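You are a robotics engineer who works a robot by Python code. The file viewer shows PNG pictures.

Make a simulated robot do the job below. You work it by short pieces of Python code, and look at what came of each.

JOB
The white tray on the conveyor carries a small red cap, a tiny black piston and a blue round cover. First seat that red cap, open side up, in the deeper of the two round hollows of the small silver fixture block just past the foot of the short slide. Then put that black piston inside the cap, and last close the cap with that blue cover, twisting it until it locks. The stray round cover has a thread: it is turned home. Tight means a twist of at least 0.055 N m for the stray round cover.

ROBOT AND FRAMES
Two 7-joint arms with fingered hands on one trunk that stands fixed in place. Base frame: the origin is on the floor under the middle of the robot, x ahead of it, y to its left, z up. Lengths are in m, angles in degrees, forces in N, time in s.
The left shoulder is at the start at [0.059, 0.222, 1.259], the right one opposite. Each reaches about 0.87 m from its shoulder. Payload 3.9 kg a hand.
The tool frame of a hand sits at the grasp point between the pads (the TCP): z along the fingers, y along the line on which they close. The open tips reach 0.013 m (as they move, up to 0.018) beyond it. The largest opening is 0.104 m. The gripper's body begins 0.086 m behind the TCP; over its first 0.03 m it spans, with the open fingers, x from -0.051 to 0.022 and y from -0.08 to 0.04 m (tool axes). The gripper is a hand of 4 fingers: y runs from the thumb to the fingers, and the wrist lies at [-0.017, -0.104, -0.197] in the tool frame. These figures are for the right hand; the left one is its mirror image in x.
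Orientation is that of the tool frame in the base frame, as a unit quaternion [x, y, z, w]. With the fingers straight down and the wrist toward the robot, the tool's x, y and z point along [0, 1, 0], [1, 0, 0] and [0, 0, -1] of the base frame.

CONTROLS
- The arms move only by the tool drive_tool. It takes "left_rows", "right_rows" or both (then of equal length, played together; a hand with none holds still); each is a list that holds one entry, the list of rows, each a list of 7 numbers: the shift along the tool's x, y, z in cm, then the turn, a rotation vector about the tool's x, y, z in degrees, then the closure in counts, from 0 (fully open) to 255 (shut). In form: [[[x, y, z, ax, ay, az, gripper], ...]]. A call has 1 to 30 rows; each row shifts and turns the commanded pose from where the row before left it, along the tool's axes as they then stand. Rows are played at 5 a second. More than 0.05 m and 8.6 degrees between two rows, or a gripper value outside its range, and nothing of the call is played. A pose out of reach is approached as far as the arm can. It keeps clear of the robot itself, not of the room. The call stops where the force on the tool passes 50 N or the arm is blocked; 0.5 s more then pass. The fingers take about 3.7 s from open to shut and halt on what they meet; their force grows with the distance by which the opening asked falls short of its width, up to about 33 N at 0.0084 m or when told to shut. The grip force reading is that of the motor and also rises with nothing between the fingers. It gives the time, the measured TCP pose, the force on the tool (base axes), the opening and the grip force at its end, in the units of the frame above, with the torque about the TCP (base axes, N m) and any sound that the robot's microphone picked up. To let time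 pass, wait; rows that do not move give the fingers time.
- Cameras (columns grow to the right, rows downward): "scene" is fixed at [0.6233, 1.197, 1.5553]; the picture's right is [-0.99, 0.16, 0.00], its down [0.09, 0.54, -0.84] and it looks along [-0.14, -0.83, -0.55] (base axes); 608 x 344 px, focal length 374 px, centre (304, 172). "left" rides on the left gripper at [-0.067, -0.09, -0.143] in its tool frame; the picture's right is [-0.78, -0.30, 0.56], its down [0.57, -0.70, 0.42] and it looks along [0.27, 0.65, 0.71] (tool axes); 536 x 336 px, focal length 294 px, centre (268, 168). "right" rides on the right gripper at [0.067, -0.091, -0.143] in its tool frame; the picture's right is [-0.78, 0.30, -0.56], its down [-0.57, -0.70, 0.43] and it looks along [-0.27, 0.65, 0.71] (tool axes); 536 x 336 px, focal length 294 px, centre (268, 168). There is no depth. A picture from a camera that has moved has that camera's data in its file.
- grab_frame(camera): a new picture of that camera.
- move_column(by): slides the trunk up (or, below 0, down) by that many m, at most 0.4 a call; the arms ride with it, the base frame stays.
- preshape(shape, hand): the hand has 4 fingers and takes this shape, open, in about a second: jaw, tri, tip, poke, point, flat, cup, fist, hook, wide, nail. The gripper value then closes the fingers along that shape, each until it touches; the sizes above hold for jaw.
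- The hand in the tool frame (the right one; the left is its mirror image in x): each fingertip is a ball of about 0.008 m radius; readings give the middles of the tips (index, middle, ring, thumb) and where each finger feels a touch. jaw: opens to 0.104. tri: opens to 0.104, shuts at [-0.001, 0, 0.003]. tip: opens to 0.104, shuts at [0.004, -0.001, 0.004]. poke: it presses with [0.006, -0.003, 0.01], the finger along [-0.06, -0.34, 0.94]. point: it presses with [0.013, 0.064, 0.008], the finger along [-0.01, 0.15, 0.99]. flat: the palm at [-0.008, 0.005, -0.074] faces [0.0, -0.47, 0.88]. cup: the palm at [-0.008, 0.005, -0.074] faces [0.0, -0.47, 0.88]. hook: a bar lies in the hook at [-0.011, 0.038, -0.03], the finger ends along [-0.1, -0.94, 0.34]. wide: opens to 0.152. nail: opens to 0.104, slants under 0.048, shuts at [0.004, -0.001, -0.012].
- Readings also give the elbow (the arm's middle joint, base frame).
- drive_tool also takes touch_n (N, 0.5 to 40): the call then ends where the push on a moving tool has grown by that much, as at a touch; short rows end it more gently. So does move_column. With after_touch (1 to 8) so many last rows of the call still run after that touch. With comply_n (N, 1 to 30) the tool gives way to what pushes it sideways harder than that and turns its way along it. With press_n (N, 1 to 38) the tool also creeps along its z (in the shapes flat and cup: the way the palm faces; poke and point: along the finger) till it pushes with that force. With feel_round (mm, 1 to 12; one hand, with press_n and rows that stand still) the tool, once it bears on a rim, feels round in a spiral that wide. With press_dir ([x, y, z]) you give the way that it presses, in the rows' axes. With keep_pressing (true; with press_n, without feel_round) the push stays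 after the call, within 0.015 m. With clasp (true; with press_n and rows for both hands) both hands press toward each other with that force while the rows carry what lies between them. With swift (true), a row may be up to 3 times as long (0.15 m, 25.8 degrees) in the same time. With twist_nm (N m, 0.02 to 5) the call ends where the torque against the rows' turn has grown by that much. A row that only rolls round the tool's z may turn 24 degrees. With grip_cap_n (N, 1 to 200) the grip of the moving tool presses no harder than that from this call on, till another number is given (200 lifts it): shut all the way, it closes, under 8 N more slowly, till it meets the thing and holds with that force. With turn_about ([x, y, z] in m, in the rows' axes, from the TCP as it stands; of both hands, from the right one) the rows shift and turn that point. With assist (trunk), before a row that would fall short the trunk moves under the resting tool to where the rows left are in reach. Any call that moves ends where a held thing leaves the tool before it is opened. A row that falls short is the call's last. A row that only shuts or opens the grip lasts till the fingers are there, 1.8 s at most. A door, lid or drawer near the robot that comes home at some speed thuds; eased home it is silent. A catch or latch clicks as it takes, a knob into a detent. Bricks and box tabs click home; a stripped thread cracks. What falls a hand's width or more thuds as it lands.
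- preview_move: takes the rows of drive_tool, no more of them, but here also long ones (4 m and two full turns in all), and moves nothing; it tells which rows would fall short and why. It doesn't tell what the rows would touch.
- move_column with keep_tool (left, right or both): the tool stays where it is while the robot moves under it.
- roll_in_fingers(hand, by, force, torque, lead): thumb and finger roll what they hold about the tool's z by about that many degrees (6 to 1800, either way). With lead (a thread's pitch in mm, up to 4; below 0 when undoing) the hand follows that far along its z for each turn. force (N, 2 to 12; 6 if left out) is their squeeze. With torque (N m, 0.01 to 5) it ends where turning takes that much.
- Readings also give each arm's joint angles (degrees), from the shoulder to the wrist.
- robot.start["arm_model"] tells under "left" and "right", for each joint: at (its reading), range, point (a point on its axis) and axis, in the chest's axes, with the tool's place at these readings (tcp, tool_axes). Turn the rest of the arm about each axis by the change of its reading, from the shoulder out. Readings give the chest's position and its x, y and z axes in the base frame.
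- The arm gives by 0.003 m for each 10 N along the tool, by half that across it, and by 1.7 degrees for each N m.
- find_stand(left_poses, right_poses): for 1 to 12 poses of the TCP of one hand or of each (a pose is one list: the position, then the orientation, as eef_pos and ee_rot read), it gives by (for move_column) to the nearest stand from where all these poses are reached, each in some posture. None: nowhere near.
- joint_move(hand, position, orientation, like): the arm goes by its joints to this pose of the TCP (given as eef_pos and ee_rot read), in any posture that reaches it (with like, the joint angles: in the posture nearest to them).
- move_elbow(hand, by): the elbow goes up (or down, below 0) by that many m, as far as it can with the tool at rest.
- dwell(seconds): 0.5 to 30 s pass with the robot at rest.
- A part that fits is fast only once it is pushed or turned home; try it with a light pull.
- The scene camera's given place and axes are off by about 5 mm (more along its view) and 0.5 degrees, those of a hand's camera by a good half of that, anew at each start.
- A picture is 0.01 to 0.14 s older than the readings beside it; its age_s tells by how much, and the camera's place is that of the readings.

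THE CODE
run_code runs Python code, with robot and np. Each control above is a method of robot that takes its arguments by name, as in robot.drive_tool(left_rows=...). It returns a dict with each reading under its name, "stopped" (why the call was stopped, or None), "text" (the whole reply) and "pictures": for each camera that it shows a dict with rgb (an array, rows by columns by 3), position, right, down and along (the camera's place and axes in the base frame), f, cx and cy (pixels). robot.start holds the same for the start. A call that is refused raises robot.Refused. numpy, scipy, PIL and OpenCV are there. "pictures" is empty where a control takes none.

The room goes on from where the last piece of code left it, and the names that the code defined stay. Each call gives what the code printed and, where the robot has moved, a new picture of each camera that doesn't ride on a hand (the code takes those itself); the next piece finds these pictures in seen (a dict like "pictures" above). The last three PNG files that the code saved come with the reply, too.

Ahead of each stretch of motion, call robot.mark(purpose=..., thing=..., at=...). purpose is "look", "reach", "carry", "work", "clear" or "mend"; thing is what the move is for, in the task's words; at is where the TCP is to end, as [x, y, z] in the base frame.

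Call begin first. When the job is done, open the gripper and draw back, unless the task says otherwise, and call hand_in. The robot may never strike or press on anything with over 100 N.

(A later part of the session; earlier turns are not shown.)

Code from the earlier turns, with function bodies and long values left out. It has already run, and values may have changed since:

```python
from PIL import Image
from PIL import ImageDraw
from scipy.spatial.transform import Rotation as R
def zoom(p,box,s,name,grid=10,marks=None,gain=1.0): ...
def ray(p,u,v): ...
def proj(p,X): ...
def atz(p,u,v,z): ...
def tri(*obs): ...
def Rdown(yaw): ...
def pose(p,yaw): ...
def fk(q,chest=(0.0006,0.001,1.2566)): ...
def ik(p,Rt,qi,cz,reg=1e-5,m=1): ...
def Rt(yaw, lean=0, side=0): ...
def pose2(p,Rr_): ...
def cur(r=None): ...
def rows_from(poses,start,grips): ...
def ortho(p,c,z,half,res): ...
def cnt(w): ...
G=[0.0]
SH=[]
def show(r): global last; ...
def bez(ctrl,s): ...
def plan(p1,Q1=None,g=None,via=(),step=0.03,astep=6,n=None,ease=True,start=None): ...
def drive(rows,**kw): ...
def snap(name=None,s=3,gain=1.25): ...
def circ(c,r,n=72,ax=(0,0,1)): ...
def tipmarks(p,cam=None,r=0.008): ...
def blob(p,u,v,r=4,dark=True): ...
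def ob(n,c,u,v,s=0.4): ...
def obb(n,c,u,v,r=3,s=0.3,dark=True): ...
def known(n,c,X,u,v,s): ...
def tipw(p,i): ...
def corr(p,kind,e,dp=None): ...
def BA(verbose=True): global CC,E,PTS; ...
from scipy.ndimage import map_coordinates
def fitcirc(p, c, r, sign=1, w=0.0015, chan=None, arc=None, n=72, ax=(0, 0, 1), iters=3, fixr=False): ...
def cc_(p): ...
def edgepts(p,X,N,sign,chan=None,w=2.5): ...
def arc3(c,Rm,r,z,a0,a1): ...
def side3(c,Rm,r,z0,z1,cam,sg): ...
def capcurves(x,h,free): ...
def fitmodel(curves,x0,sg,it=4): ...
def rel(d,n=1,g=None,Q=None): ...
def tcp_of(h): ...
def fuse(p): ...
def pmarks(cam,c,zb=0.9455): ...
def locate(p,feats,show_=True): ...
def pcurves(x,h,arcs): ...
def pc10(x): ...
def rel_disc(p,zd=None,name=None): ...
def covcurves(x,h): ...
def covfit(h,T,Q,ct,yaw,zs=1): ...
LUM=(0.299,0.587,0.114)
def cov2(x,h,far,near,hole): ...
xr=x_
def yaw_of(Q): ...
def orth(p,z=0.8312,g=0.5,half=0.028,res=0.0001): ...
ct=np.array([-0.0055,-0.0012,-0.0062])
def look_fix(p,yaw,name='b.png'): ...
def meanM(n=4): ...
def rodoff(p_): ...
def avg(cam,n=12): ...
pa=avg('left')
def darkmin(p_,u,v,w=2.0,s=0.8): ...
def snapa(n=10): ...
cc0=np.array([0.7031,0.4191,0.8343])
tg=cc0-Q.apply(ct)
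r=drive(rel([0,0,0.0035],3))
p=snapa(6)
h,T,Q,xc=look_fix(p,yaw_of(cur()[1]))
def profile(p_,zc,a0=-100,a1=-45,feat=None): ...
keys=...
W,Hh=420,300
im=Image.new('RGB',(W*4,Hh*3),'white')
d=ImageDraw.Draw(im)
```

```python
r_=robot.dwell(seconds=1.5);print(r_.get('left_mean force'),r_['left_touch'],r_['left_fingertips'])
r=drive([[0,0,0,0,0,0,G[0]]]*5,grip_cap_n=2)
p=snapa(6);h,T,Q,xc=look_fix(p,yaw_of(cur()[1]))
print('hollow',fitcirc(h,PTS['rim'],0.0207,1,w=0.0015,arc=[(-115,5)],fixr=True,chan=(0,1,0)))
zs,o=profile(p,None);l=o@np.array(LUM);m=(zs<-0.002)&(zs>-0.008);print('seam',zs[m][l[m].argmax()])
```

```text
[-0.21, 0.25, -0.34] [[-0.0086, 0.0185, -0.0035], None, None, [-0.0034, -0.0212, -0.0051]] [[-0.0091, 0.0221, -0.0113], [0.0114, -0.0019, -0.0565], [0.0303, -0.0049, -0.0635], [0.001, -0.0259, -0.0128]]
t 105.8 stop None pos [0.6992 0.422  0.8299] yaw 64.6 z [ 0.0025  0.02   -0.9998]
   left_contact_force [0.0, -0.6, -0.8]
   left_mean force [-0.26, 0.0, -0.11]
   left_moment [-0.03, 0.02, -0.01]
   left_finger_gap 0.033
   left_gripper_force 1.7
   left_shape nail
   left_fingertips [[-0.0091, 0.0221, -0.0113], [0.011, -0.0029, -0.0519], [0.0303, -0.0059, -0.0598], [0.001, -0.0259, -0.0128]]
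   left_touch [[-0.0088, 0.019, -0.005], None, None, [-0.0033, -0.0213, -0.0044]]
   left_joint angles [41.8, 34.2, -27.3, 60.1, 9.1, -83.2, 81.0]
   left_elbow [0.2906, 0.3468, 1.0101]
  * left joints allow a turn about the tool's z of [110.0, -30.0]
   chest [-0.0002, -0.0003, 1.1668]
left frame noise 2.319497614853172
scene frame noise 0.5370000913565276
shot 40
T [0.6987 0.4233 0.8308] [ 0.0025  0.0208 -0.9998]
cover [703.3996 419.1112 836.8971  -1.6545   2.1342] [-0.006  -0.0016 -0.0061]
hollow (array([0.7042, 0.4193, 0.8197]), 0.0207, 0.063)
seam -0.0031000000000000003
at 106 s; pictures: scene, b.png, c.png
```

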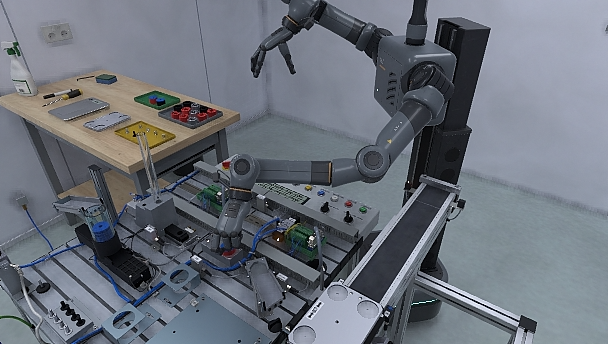

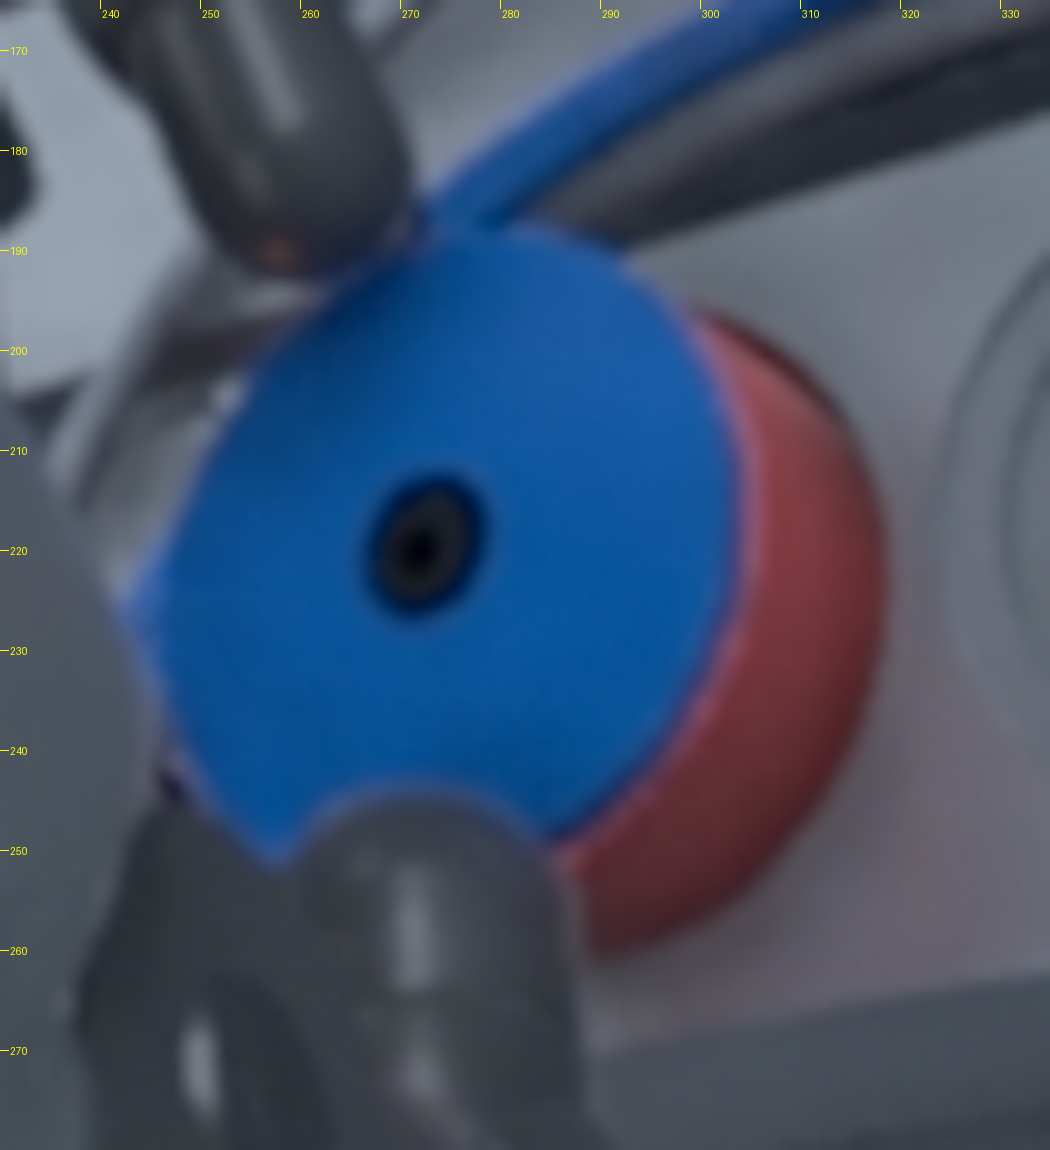

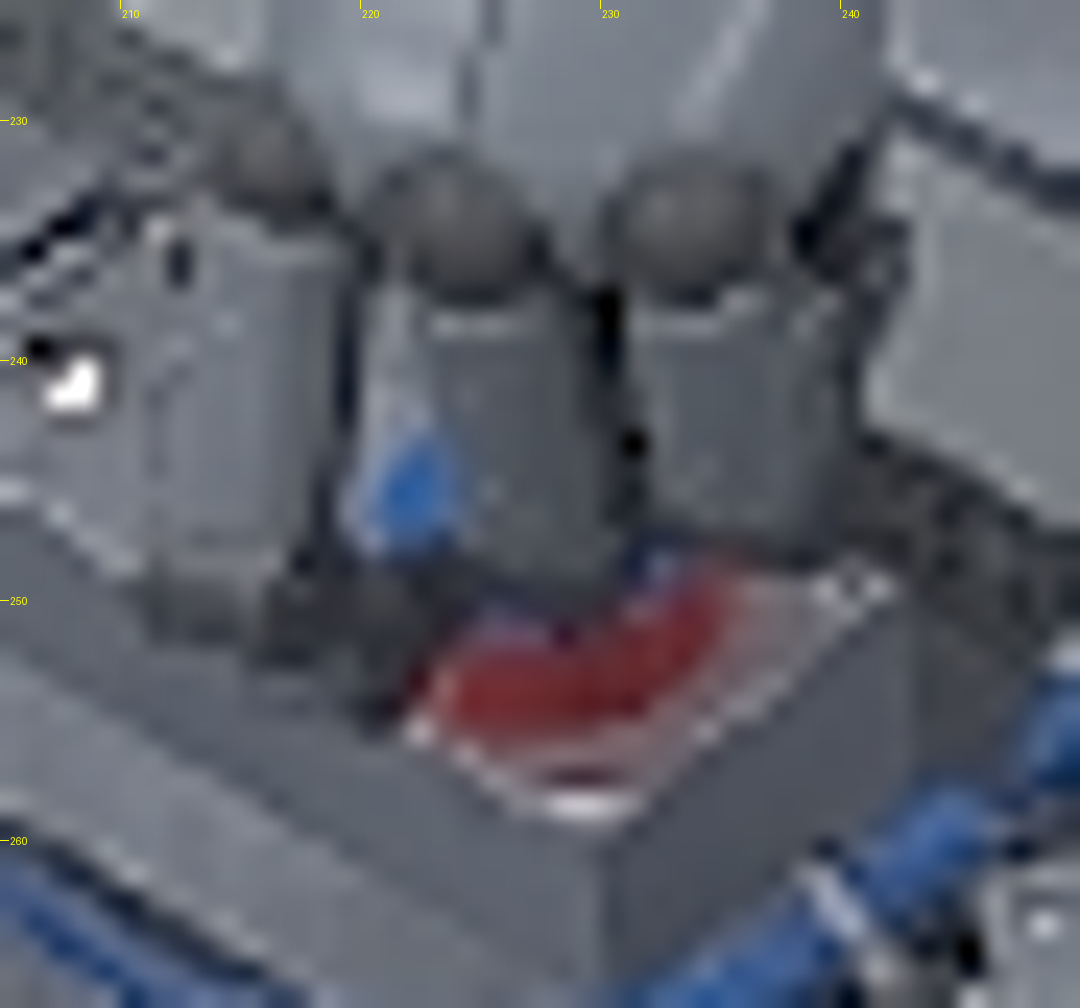

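```python
robot.mark(purpose='work',thing='blue round cover',at=[0.699,0.423,0.828])
r=drive([[0,0,0,0,0,0,G[0]]]+rel([0,0,-0.006],5),grip_cap_n=12,touch_n=4)
p=snapa(6);h,T,Q,xc=look_fix(p,yaw_of(cur()[1]),'a.png');_=rodoff(p)
```

```text
t 107.5 stop stopped in row 6 (left hand): the force on the tool changed by as much as was asked; the commanded pose now lies on the row's line, as far along as the tool got pos [0.6986 0.4219 0.8302] yaw 64.6 z [ 0.0025  0.02   -0.9998]
   left_contact_force [0.2, -0.8, 1.6]
   left_moment [-0.03, 0.0, -0.02]
   left_finger_gap 0.0316
   left_gripper_force 12.0
   left_shape nail
   left_fingertips [[-0.0086, 0.0227, -0.011], [0.0112, -0.0033, -0.0563], [0.0302, -0.0054, -0.0637], [0.0, -0.0257, -0.0114]]
   left_touch [[-0.009, 0.0172, -0.0038], None, None, [-0.0022, -0.0204, -0.0045]]
   left_joint angles [41.8, 34.0, -27.4, 59.7, 9.0, -82.9, 81.0]
   left_elbow [0.29, 0.3428, 1.0086]
  * left joints allow a turn about the tool's z of [110.0, -30.0]
  * stopped in row 6 (left hand) the force on the tool changed by as much as was asked; the commanded pose now lies on the row's line, as far along as the tool got
   chest [-0.0004, -0.0004, 1.1668]
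left frame noise 2.8154092142582043
scene frame noise 0.537661659972636
shot 41
T [0.6988 0.4228 0.8296] [ 0.0026  0.0204 -0.9998]
cover [703.1703 418.0519 835.7989  -1.498    5.1492] [-0.006  -0.0022 -0.0062]
yaw 65 hole [0.7028 0.4193 0.8341] rod off [-0.42  0.23] angle 152
at 108 s; pictures: scene, a.png, c.png
```

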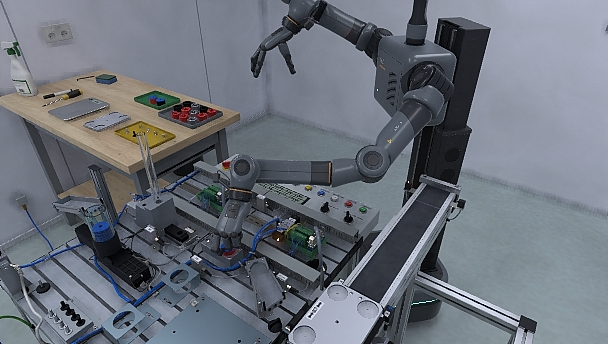

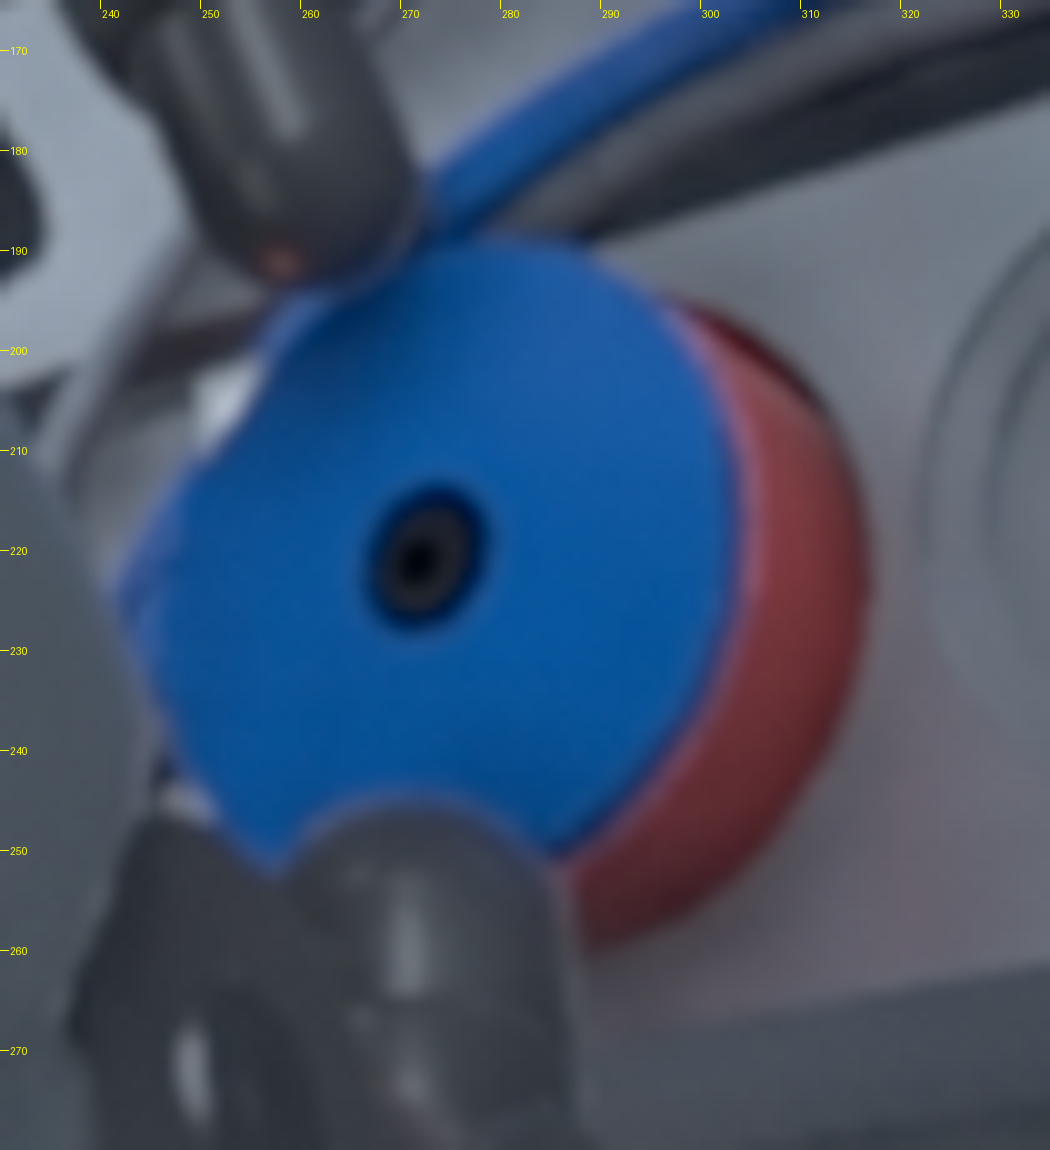

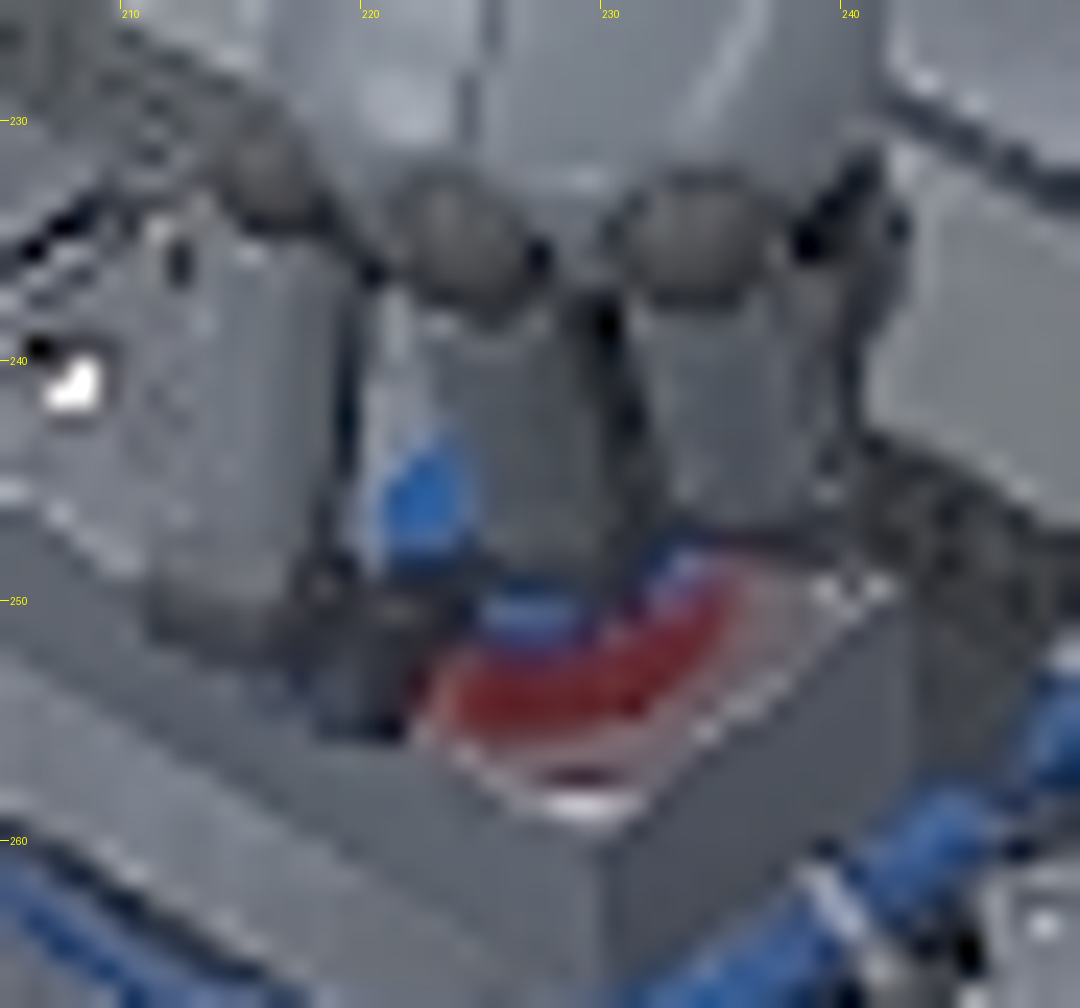

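```python
dl=np.array([0.18,-0.98,0]);dw=Q.apply(dl);dw[2]=0;dw/=np.linalg.norm(dw)
r=drive(rel(dw*0.003+[0,0,-0.001],5)+rel([0,0,0],2))
p=snapa(4);h,T,Q,xc=look_fix(p,yaw_of(cur()[1]),'a.png');_=rodoff(p)
```

```text
t 109.0 stop None pos [0.6991 0.4221 0.8302] yaw 64.6 z [ 0.0044  0.0195 -0.9998]
   left_contact_force [4.2, 2.9, 0.9]
   left_mean force [3.92, 2.84, 2.1]
   left_moment [0.04, -0.01, 0.02]
   left_finger_gap 0.0317
   left_gripper_force 12.6
   left_shape nail
   left_fingertips [[-0.009, 0.0226, -0.0111], [0.0112, -0.0033, -0.0563], [0.0302, -0.0054, -0.0637], [-0.0004, -0.0264, -0.0128]]
   left_touch [[-0.0091, 0.0183, -0.0039], None, None, [-0.0021, -0.0211, -0.0042]]
   left_joint angles [41.6, 34.0, -27.3, 60.2, 8.8, -83.1, 81.3]
   left_elbow [0.2912, 0.3483, 1.0093]
  * left joints allow a turn about the tool's z of [110.0, -30.0]
   chest [0.0, -0.0, 1.1668]
left frame noise 4.42489509602853
scene frame noise 0.5377379608057944
shot 42
T [0.6986 0.422  0.8294] [ 0.0052  0.0207 -0.9998]
cover [702.9556 417.6372 835.547   -1.676    1.2477] [-0.0058 -0.0019 -0.0062]
yaw 65 hole [0.7028 0.4187 0.8341] rod off [-0.49  0.06] angle 173
at 109 s; pictures: scene, a.png, c.png
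```

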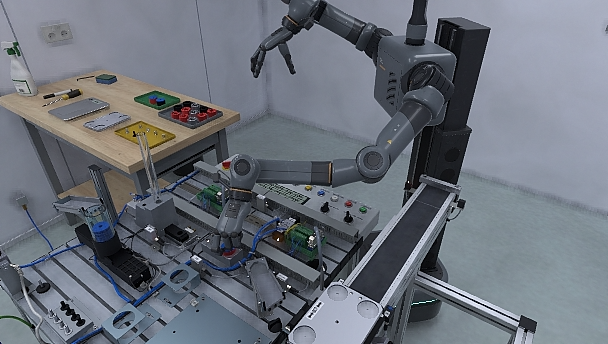

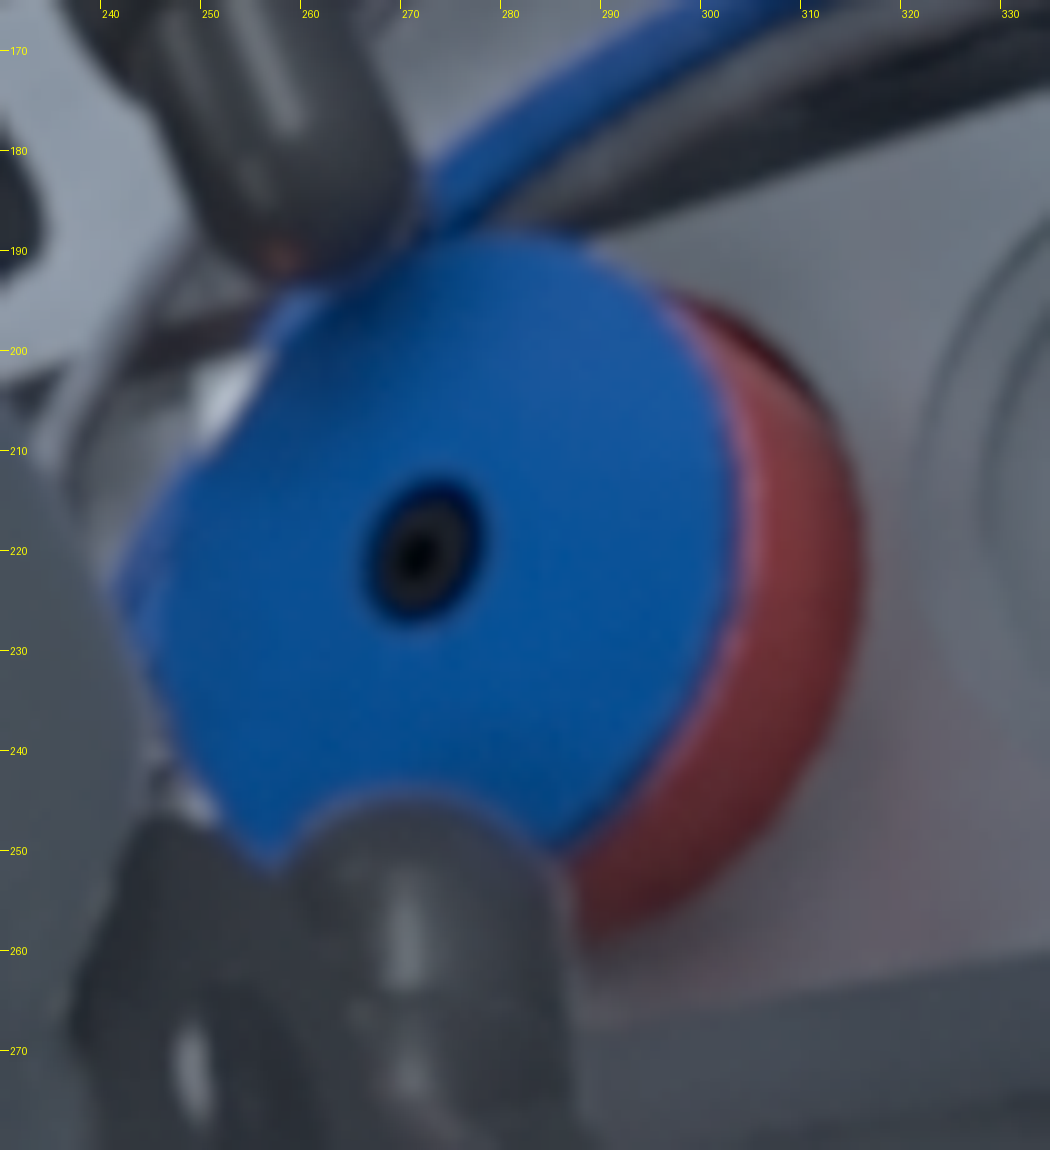

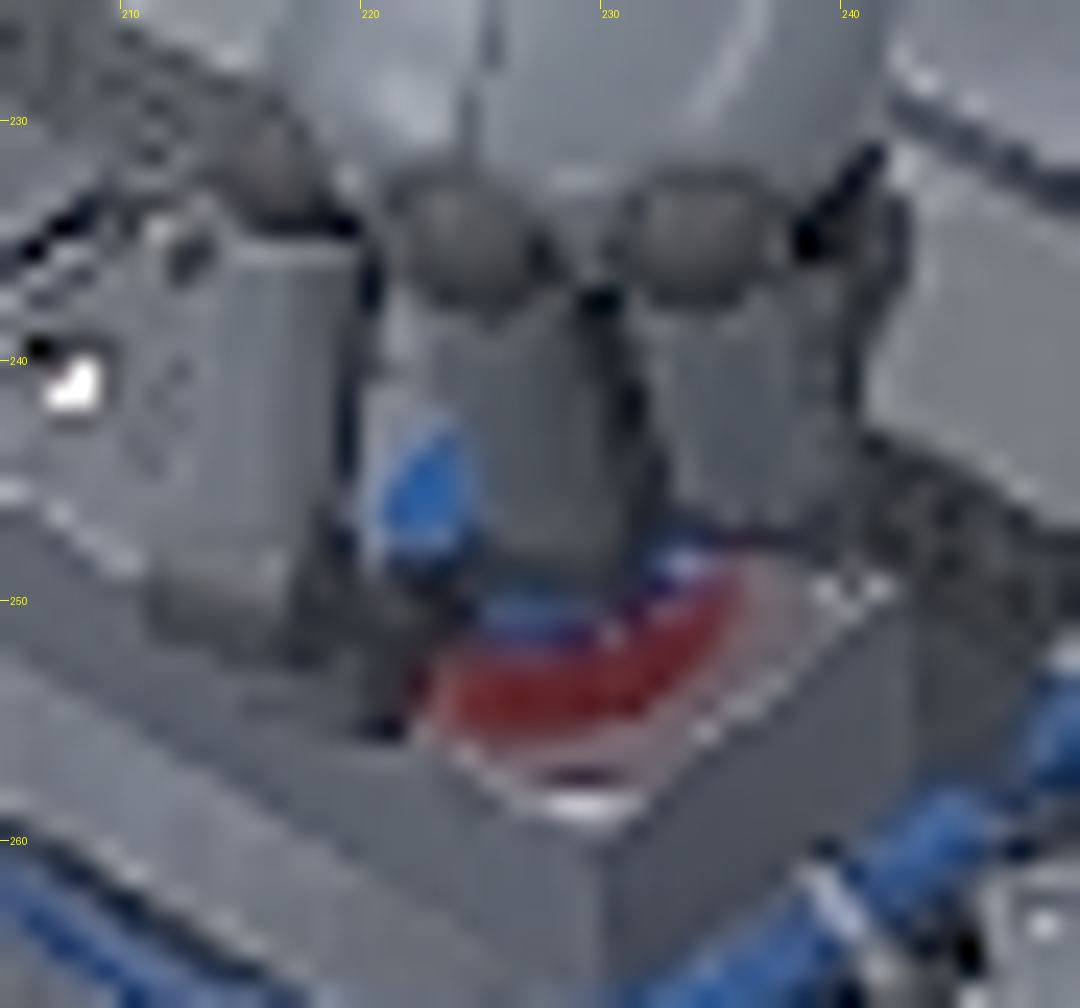

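```python
ct=np.array([-0.0056,-0.0013,-0.005])
c0=T+Q.apply(ct);poses=[]
for i in range(1,15):
    s=min(1,i/4);Qi=R.from_euler('z',-2.0*max(0,i-1),degrees=True)*Q
    poses.append((c0+s*(dw*0.0028+[0,0,-0.0012])-Qi.apply(ct),Qi))
rows=rows_from(poses,(T,Q),[G[0]]*14)
r=drive(rows,twist_nm=0.11)
print([l for l in r['text'].split('\n') if not l.startswith(('left_','right_','chest','trunk'))])
r_=meanM(4);last=r_
p=snapa(8);h,T,Q,xc=look_fix(p,yaw_of(cur()[1]),'a.png');_=rodoff(p)
print('lever',Q.apply(ct))
```

```text
t 110.6 stop stopped in row 5 (left hand): the torque grew by the amount asked; the commanded pose is now the measured one pos [0.6984 0.4196 0.8283] yaw 58.9 z [ 0.0114  0.0259 -0.9996]
   left_contact_force [3.4, 2.1, 0.4]
   left_moment [0.03, -0.01, 0.05]
   left_finger_gap 0.0325
   left_gripper_force 11.9
   left_shape nail
   left_fingertips [[-0.009, 0.0242, -0.0106], [0.0112, -0.0033, -0.0563], [0.0302, -0.0054, -0.0637], [-0.0012, -0.0248, -0.0127]]
   left_touch [[-0.0086, 0.0205, -0.0043], None, None, [-0.0028, -0.0202, -0.005]]
   left_joint angles [39.3, 35.5, -27.0, 63.8, 9.5, -80.5, 77.1]
   left_elbow [0.2783, 0.3538, 1.0041]
  * left joints allow a turn about the tool's z of [110.0, -40.0]
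  * stopped in row 5 (left hand) the torque grew by the amount asked; the commanded pose is now the measured one
   chest [0.0001, 0.0001, 1.1667]
['time: 110.6', "left joints allow a turn about the tool's z of: [110.0, -40.0]", 'stopped in row 5 (left hand): the torque grew by the amount asked; the commanded pose is now the measured one']
[0.02 0.01 0.07 0.05] [ 0.035  -0.03    0.0375] [2.535  2.5175 0.335 ]
left frame noise 3.351824169002454
scene frame noise 0.539047573898219
shot 43
T [0.6983 0.421  0.8294] [ 0.0118  0.0258 -0.9996]
cover [703.2272 417.8809 834.3965  -1.1946  -0.3701] [-0.0058  0.0001 -0.005 ]
yaw 59 hole [0.7032 0.418  0.8341] rod off [-0.37  0.15] angle 158
lever [ 0.0041 -0.0041  0.0049]
at 113 s; pictures: scene, a.png, c.png
```

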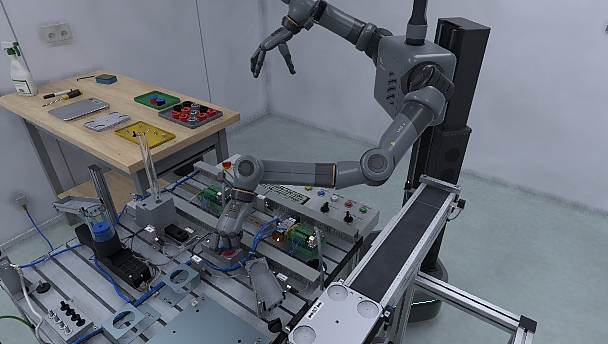

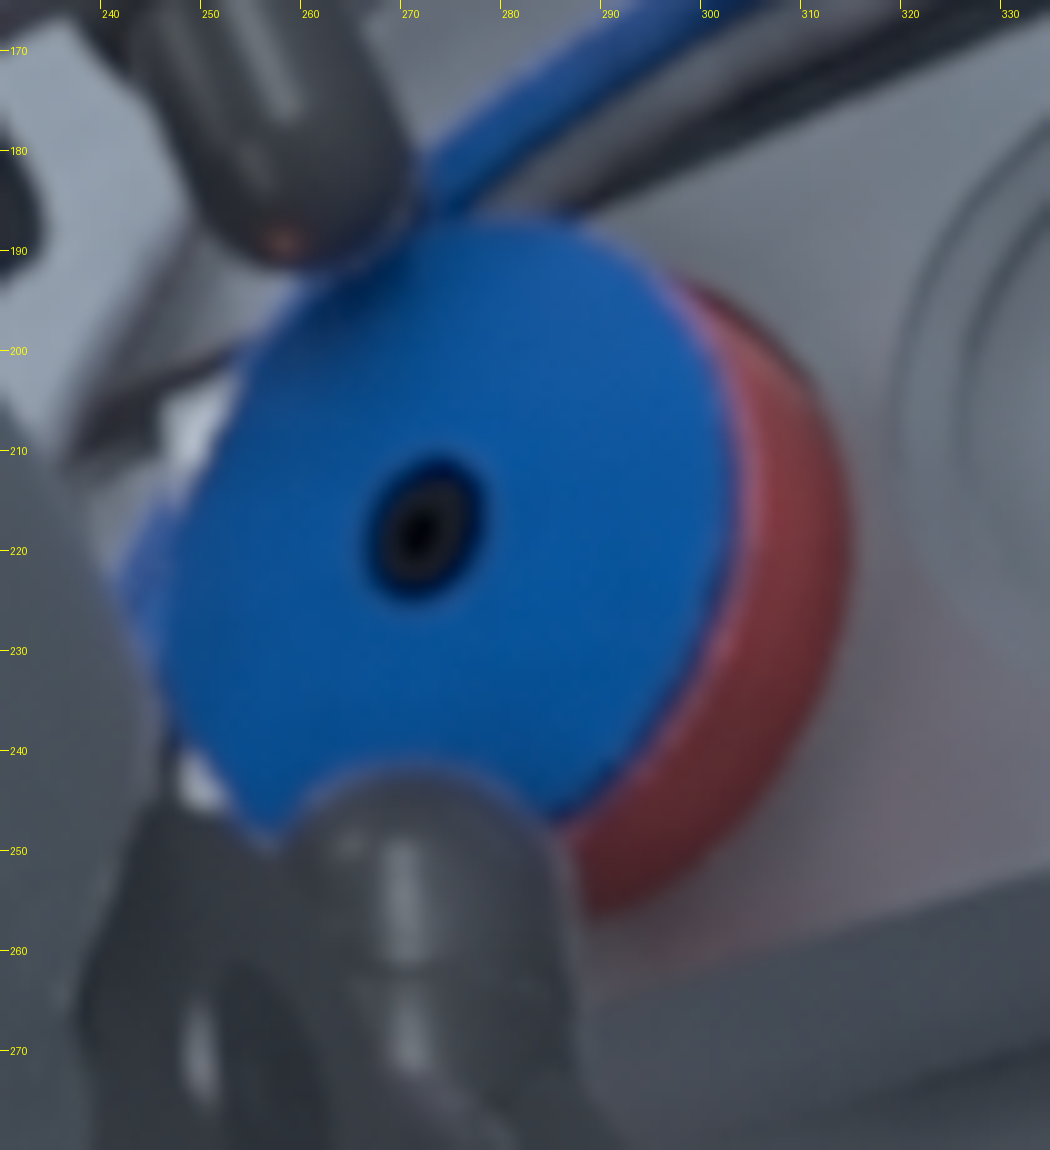

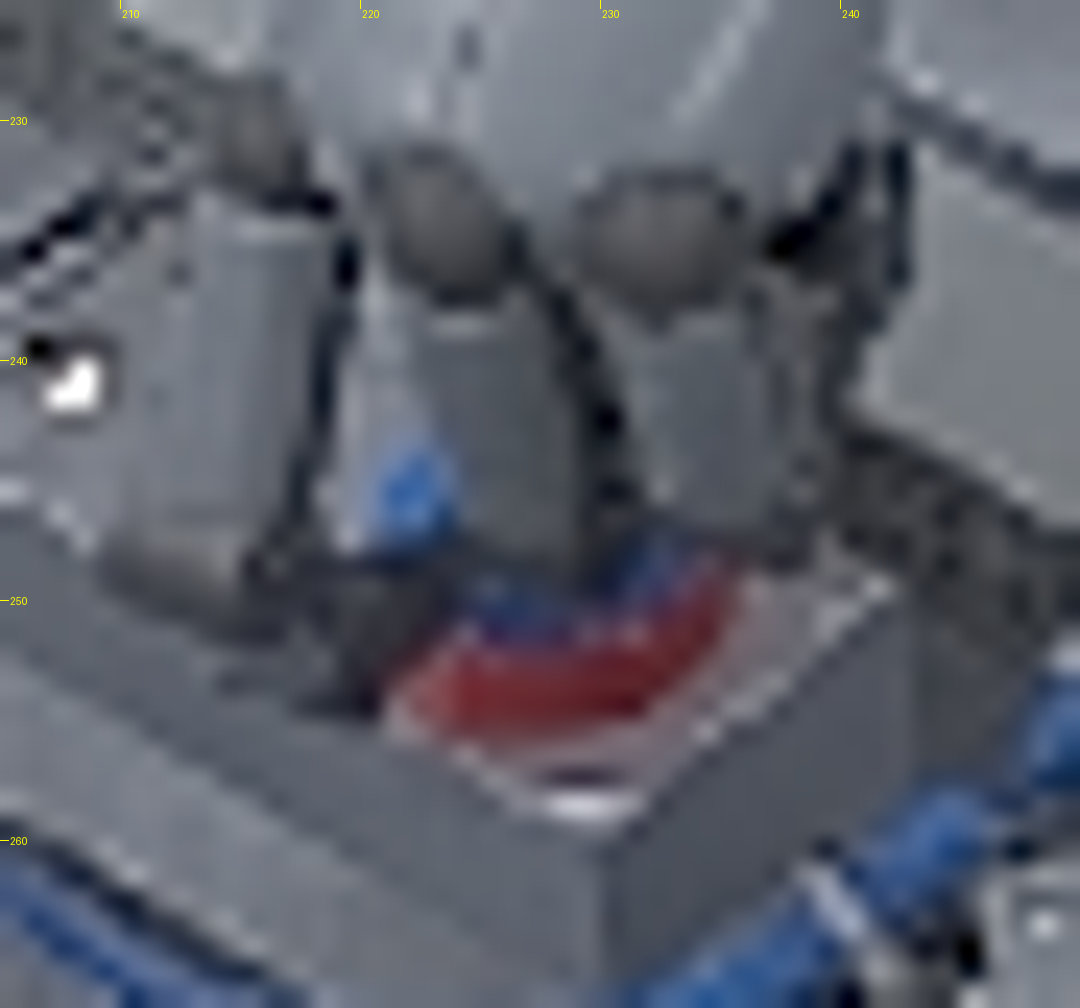

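```python
robot.mark(purpose='clear',thing='blue round cover',at=[0.66,0.42,0.97])
r=drive([[0,0,0,0,0,0,cnt(0.045)]])
if not any(r.get('left_touch',[None])):
    p0=cur()[0]
    rows=plan((0.66,0.42,0.97),Rt(45),via=[p0+[0,0,0.07]],step=0.022)
    for i,row in enumerate(rows): row[6]=float(cnt(0.045)*np.clip(1-(i-2)/(len(rows)-3),0,1))
    r=drive(rows)
p=snapa(8)
zoom(p,(0,0,536,336),3,'a.png',grid=50,gain=1.2)
h,T,Q=locate(p,[(PTS['shal'],8)])
u,v=proj(h,[0.7036,0.4186,0.83]).astype(int)
s_=corr(p['scene'],'s',E)
uv=blob(p,*proj(h,[0.7036,0.4186,0.834]),7);us=blob(s_,*proj(s_,[0.7036,0.4186,0.834]),3)
X,res=tri((h,*uv),(s_,*us));print('cover top',X,res)
zoom(p,(u-45,v-40,u+65,v+40),12,'b.png',gain=1.4,marks=[tuple(x) for x in proj(h,circ(X,0.0198,36))])
zoom(p['scene'],(205,228,250,268),24,'c.png',gain=1.3,marks=[tuple(x) for x in proj(s_,circ(X,0.0198,24))])
```

```text
t 114.0 stop None pos [0.6988 0.4194 0.8292] yaw 58.8 z [ 0.0108  0.024  -0.9997]
   left_contact_force [-0.4, 0.1, 0.3]
   left_mean force [1.11, 0.92, 0.24]
   left_moment [-0.02, 0.02, 0.02]
   left_finger_gap 0.0441
   left_gripper_force 0.0
   left_shape nail
   left_fingertips [[-0.0101, 0.0298, -0.0121], [0.0107, -0.0027, -0.0473], [0.0292, -0.0068, -0.0546], [0.0002, -0.031, -0.0125]]
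   left_joint angles [39.3, 35.5, -26.9, 63.9, 9.7, -80.6, 77.0]
   left_elbow [0.2783, 0.3538, 1.0041]
  * left joints allow a turn about the tool's z of [110.0, -40.0]
   chest [-0.0003, -0.0003, 1.1668]
t 116.5 stop None pos [0.6597 0.4211 0.9698] yaw 45.3 z [ 0.0034  0.0029 -1.    ]
   left_contact_force [-0.1, -0.1, 0.3]
   left_moment [0.03, 0.0, 0.02]
   left_finger_gap 0.0974
   left_gripper_force 0.1
   left_shape nail
   left_fingertips [[-0.0123, 0.0589, 0.0031], [0.0112, -0.0026, -0.0464], [0.0302, -0.0075, -0.0543], [0.0002, -0.0604, 0.0006]]
   left_joint angles [36.1, 46.2, -15.7, 89.1, 20.8, -94.1, 59.7]
   left_elbow [0.2565, 0.4046, 1.0272]
  * left joints allow a turn about the tool's z of [120.0, -80.0]
   chest [-0.0003, -0.0003, 1.1669]
left frame noise 4.09424399944352
scene frame noise 0.5380803538077222
shot 44
res [ 0.1  0.2  0.2  0.5 -0.2 -0.4  0.3  0.2]
cover top [0.7039 0.4176 0.8343] [array([ 0.03, -0.13]), array([0.03, 0.02])]
at 117 s; pictures: scene, a.png, b.png, c.png
```

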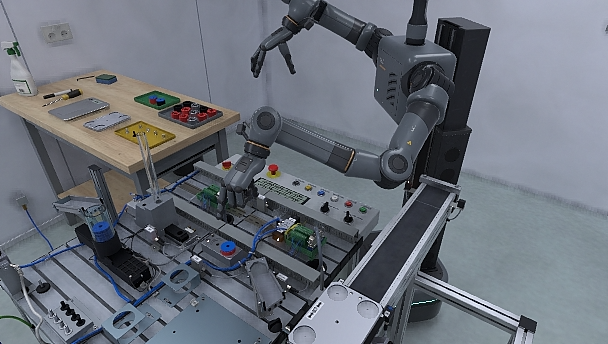

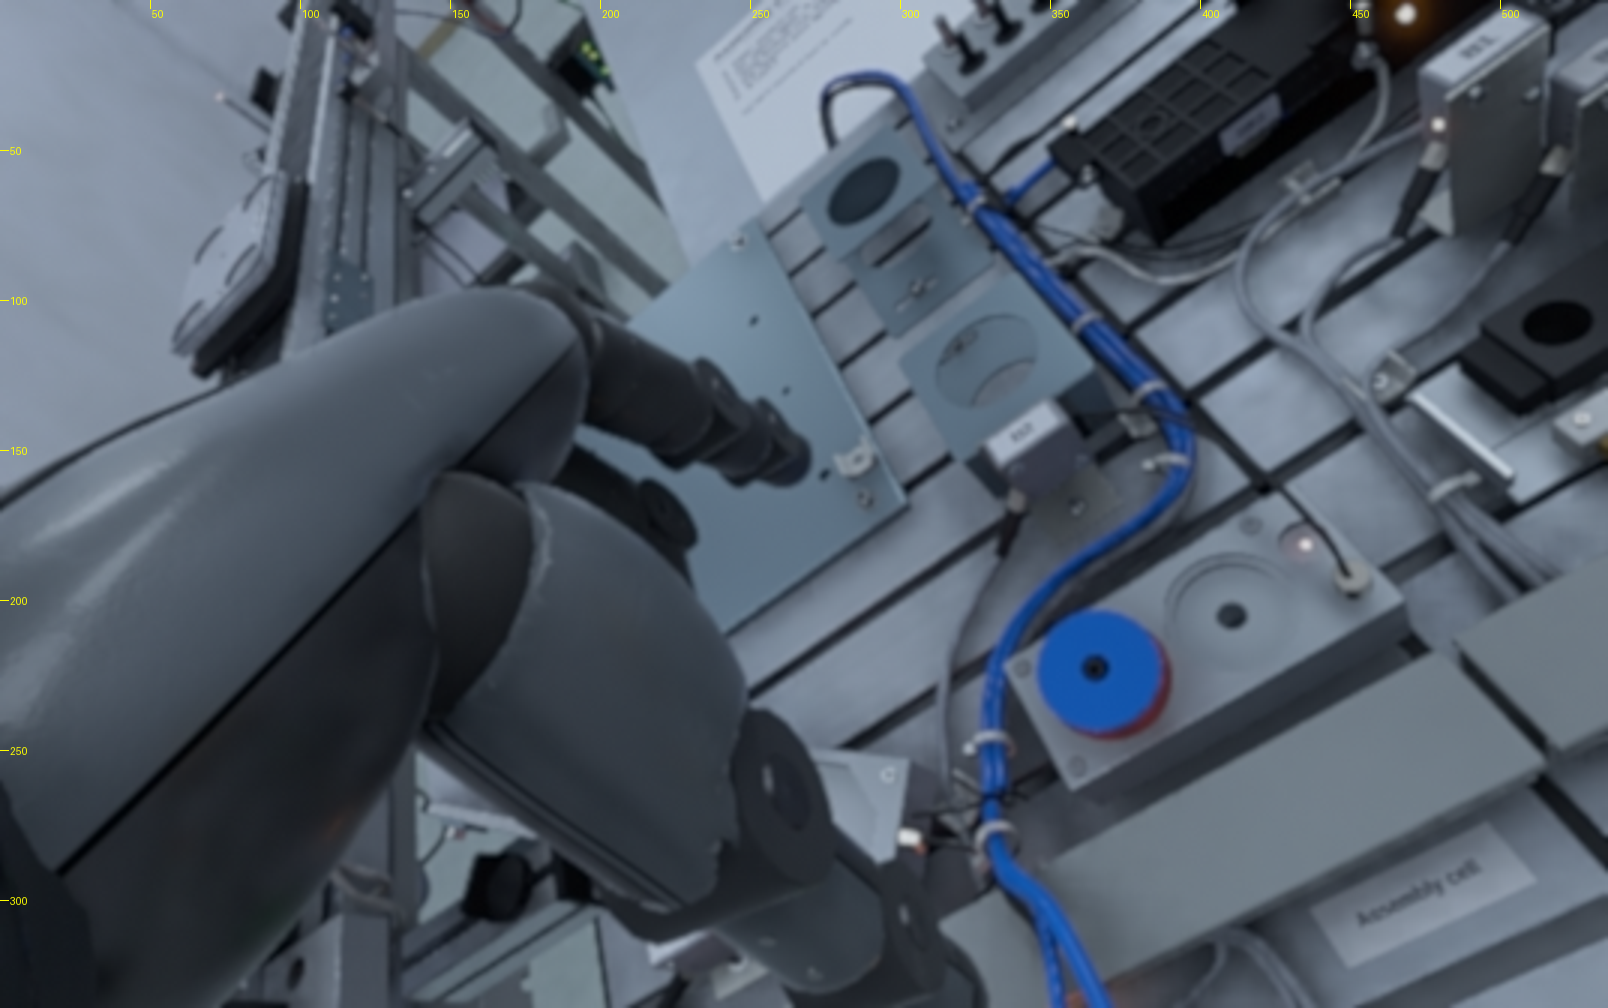

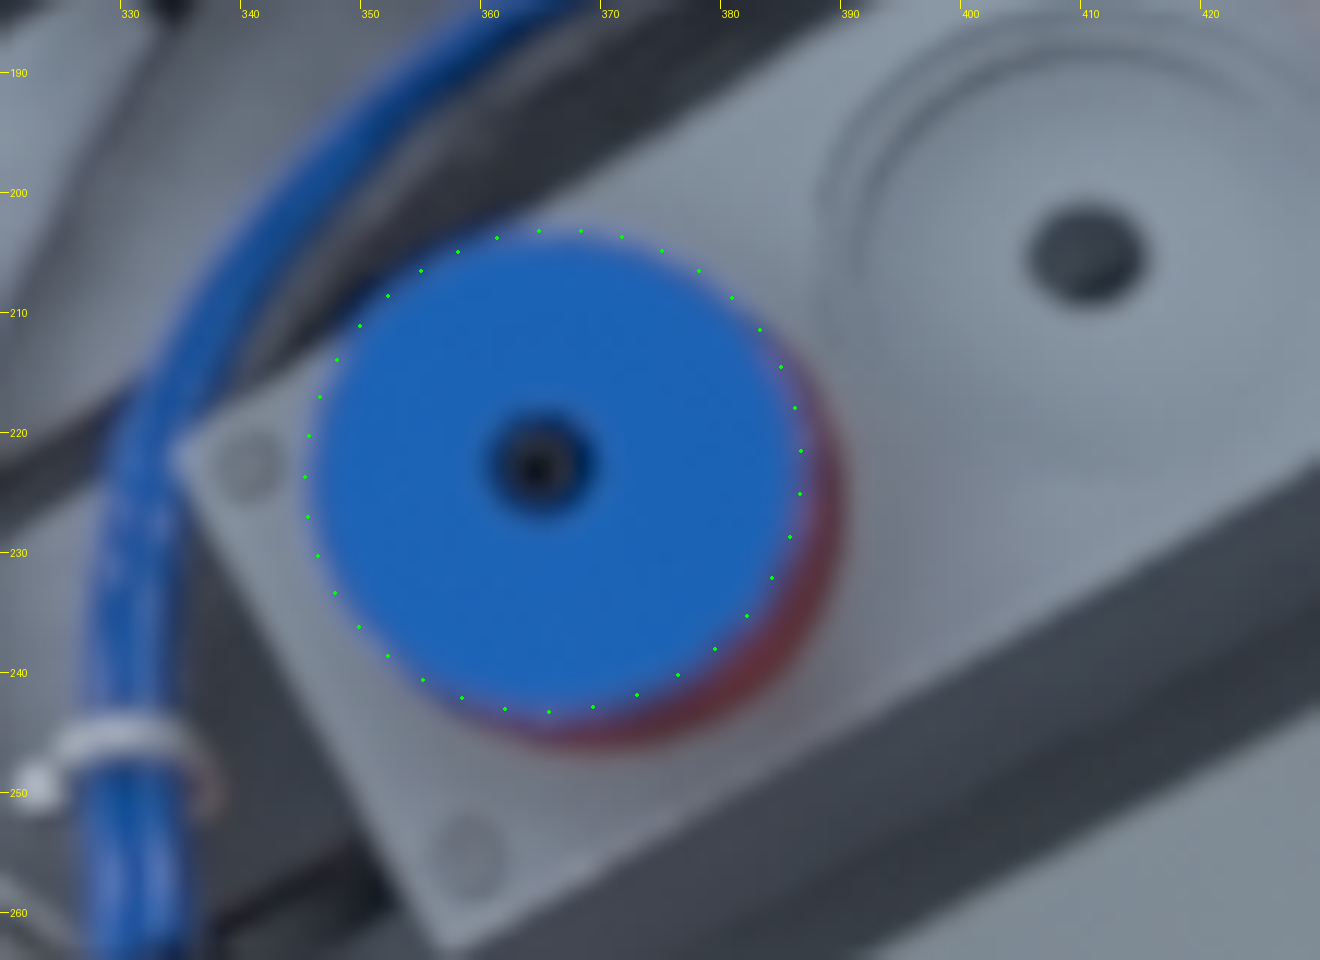

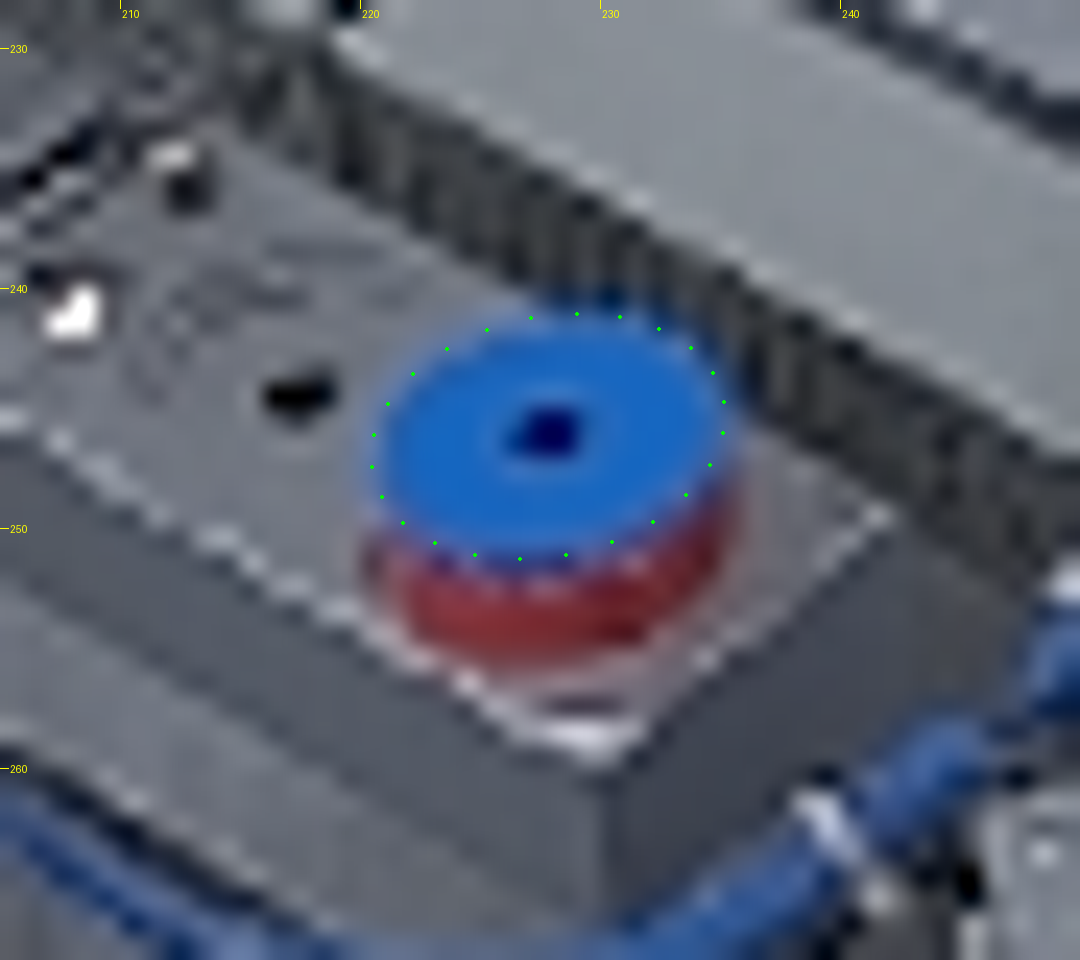

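Request:
hand_in()

```text
Handed in.
```

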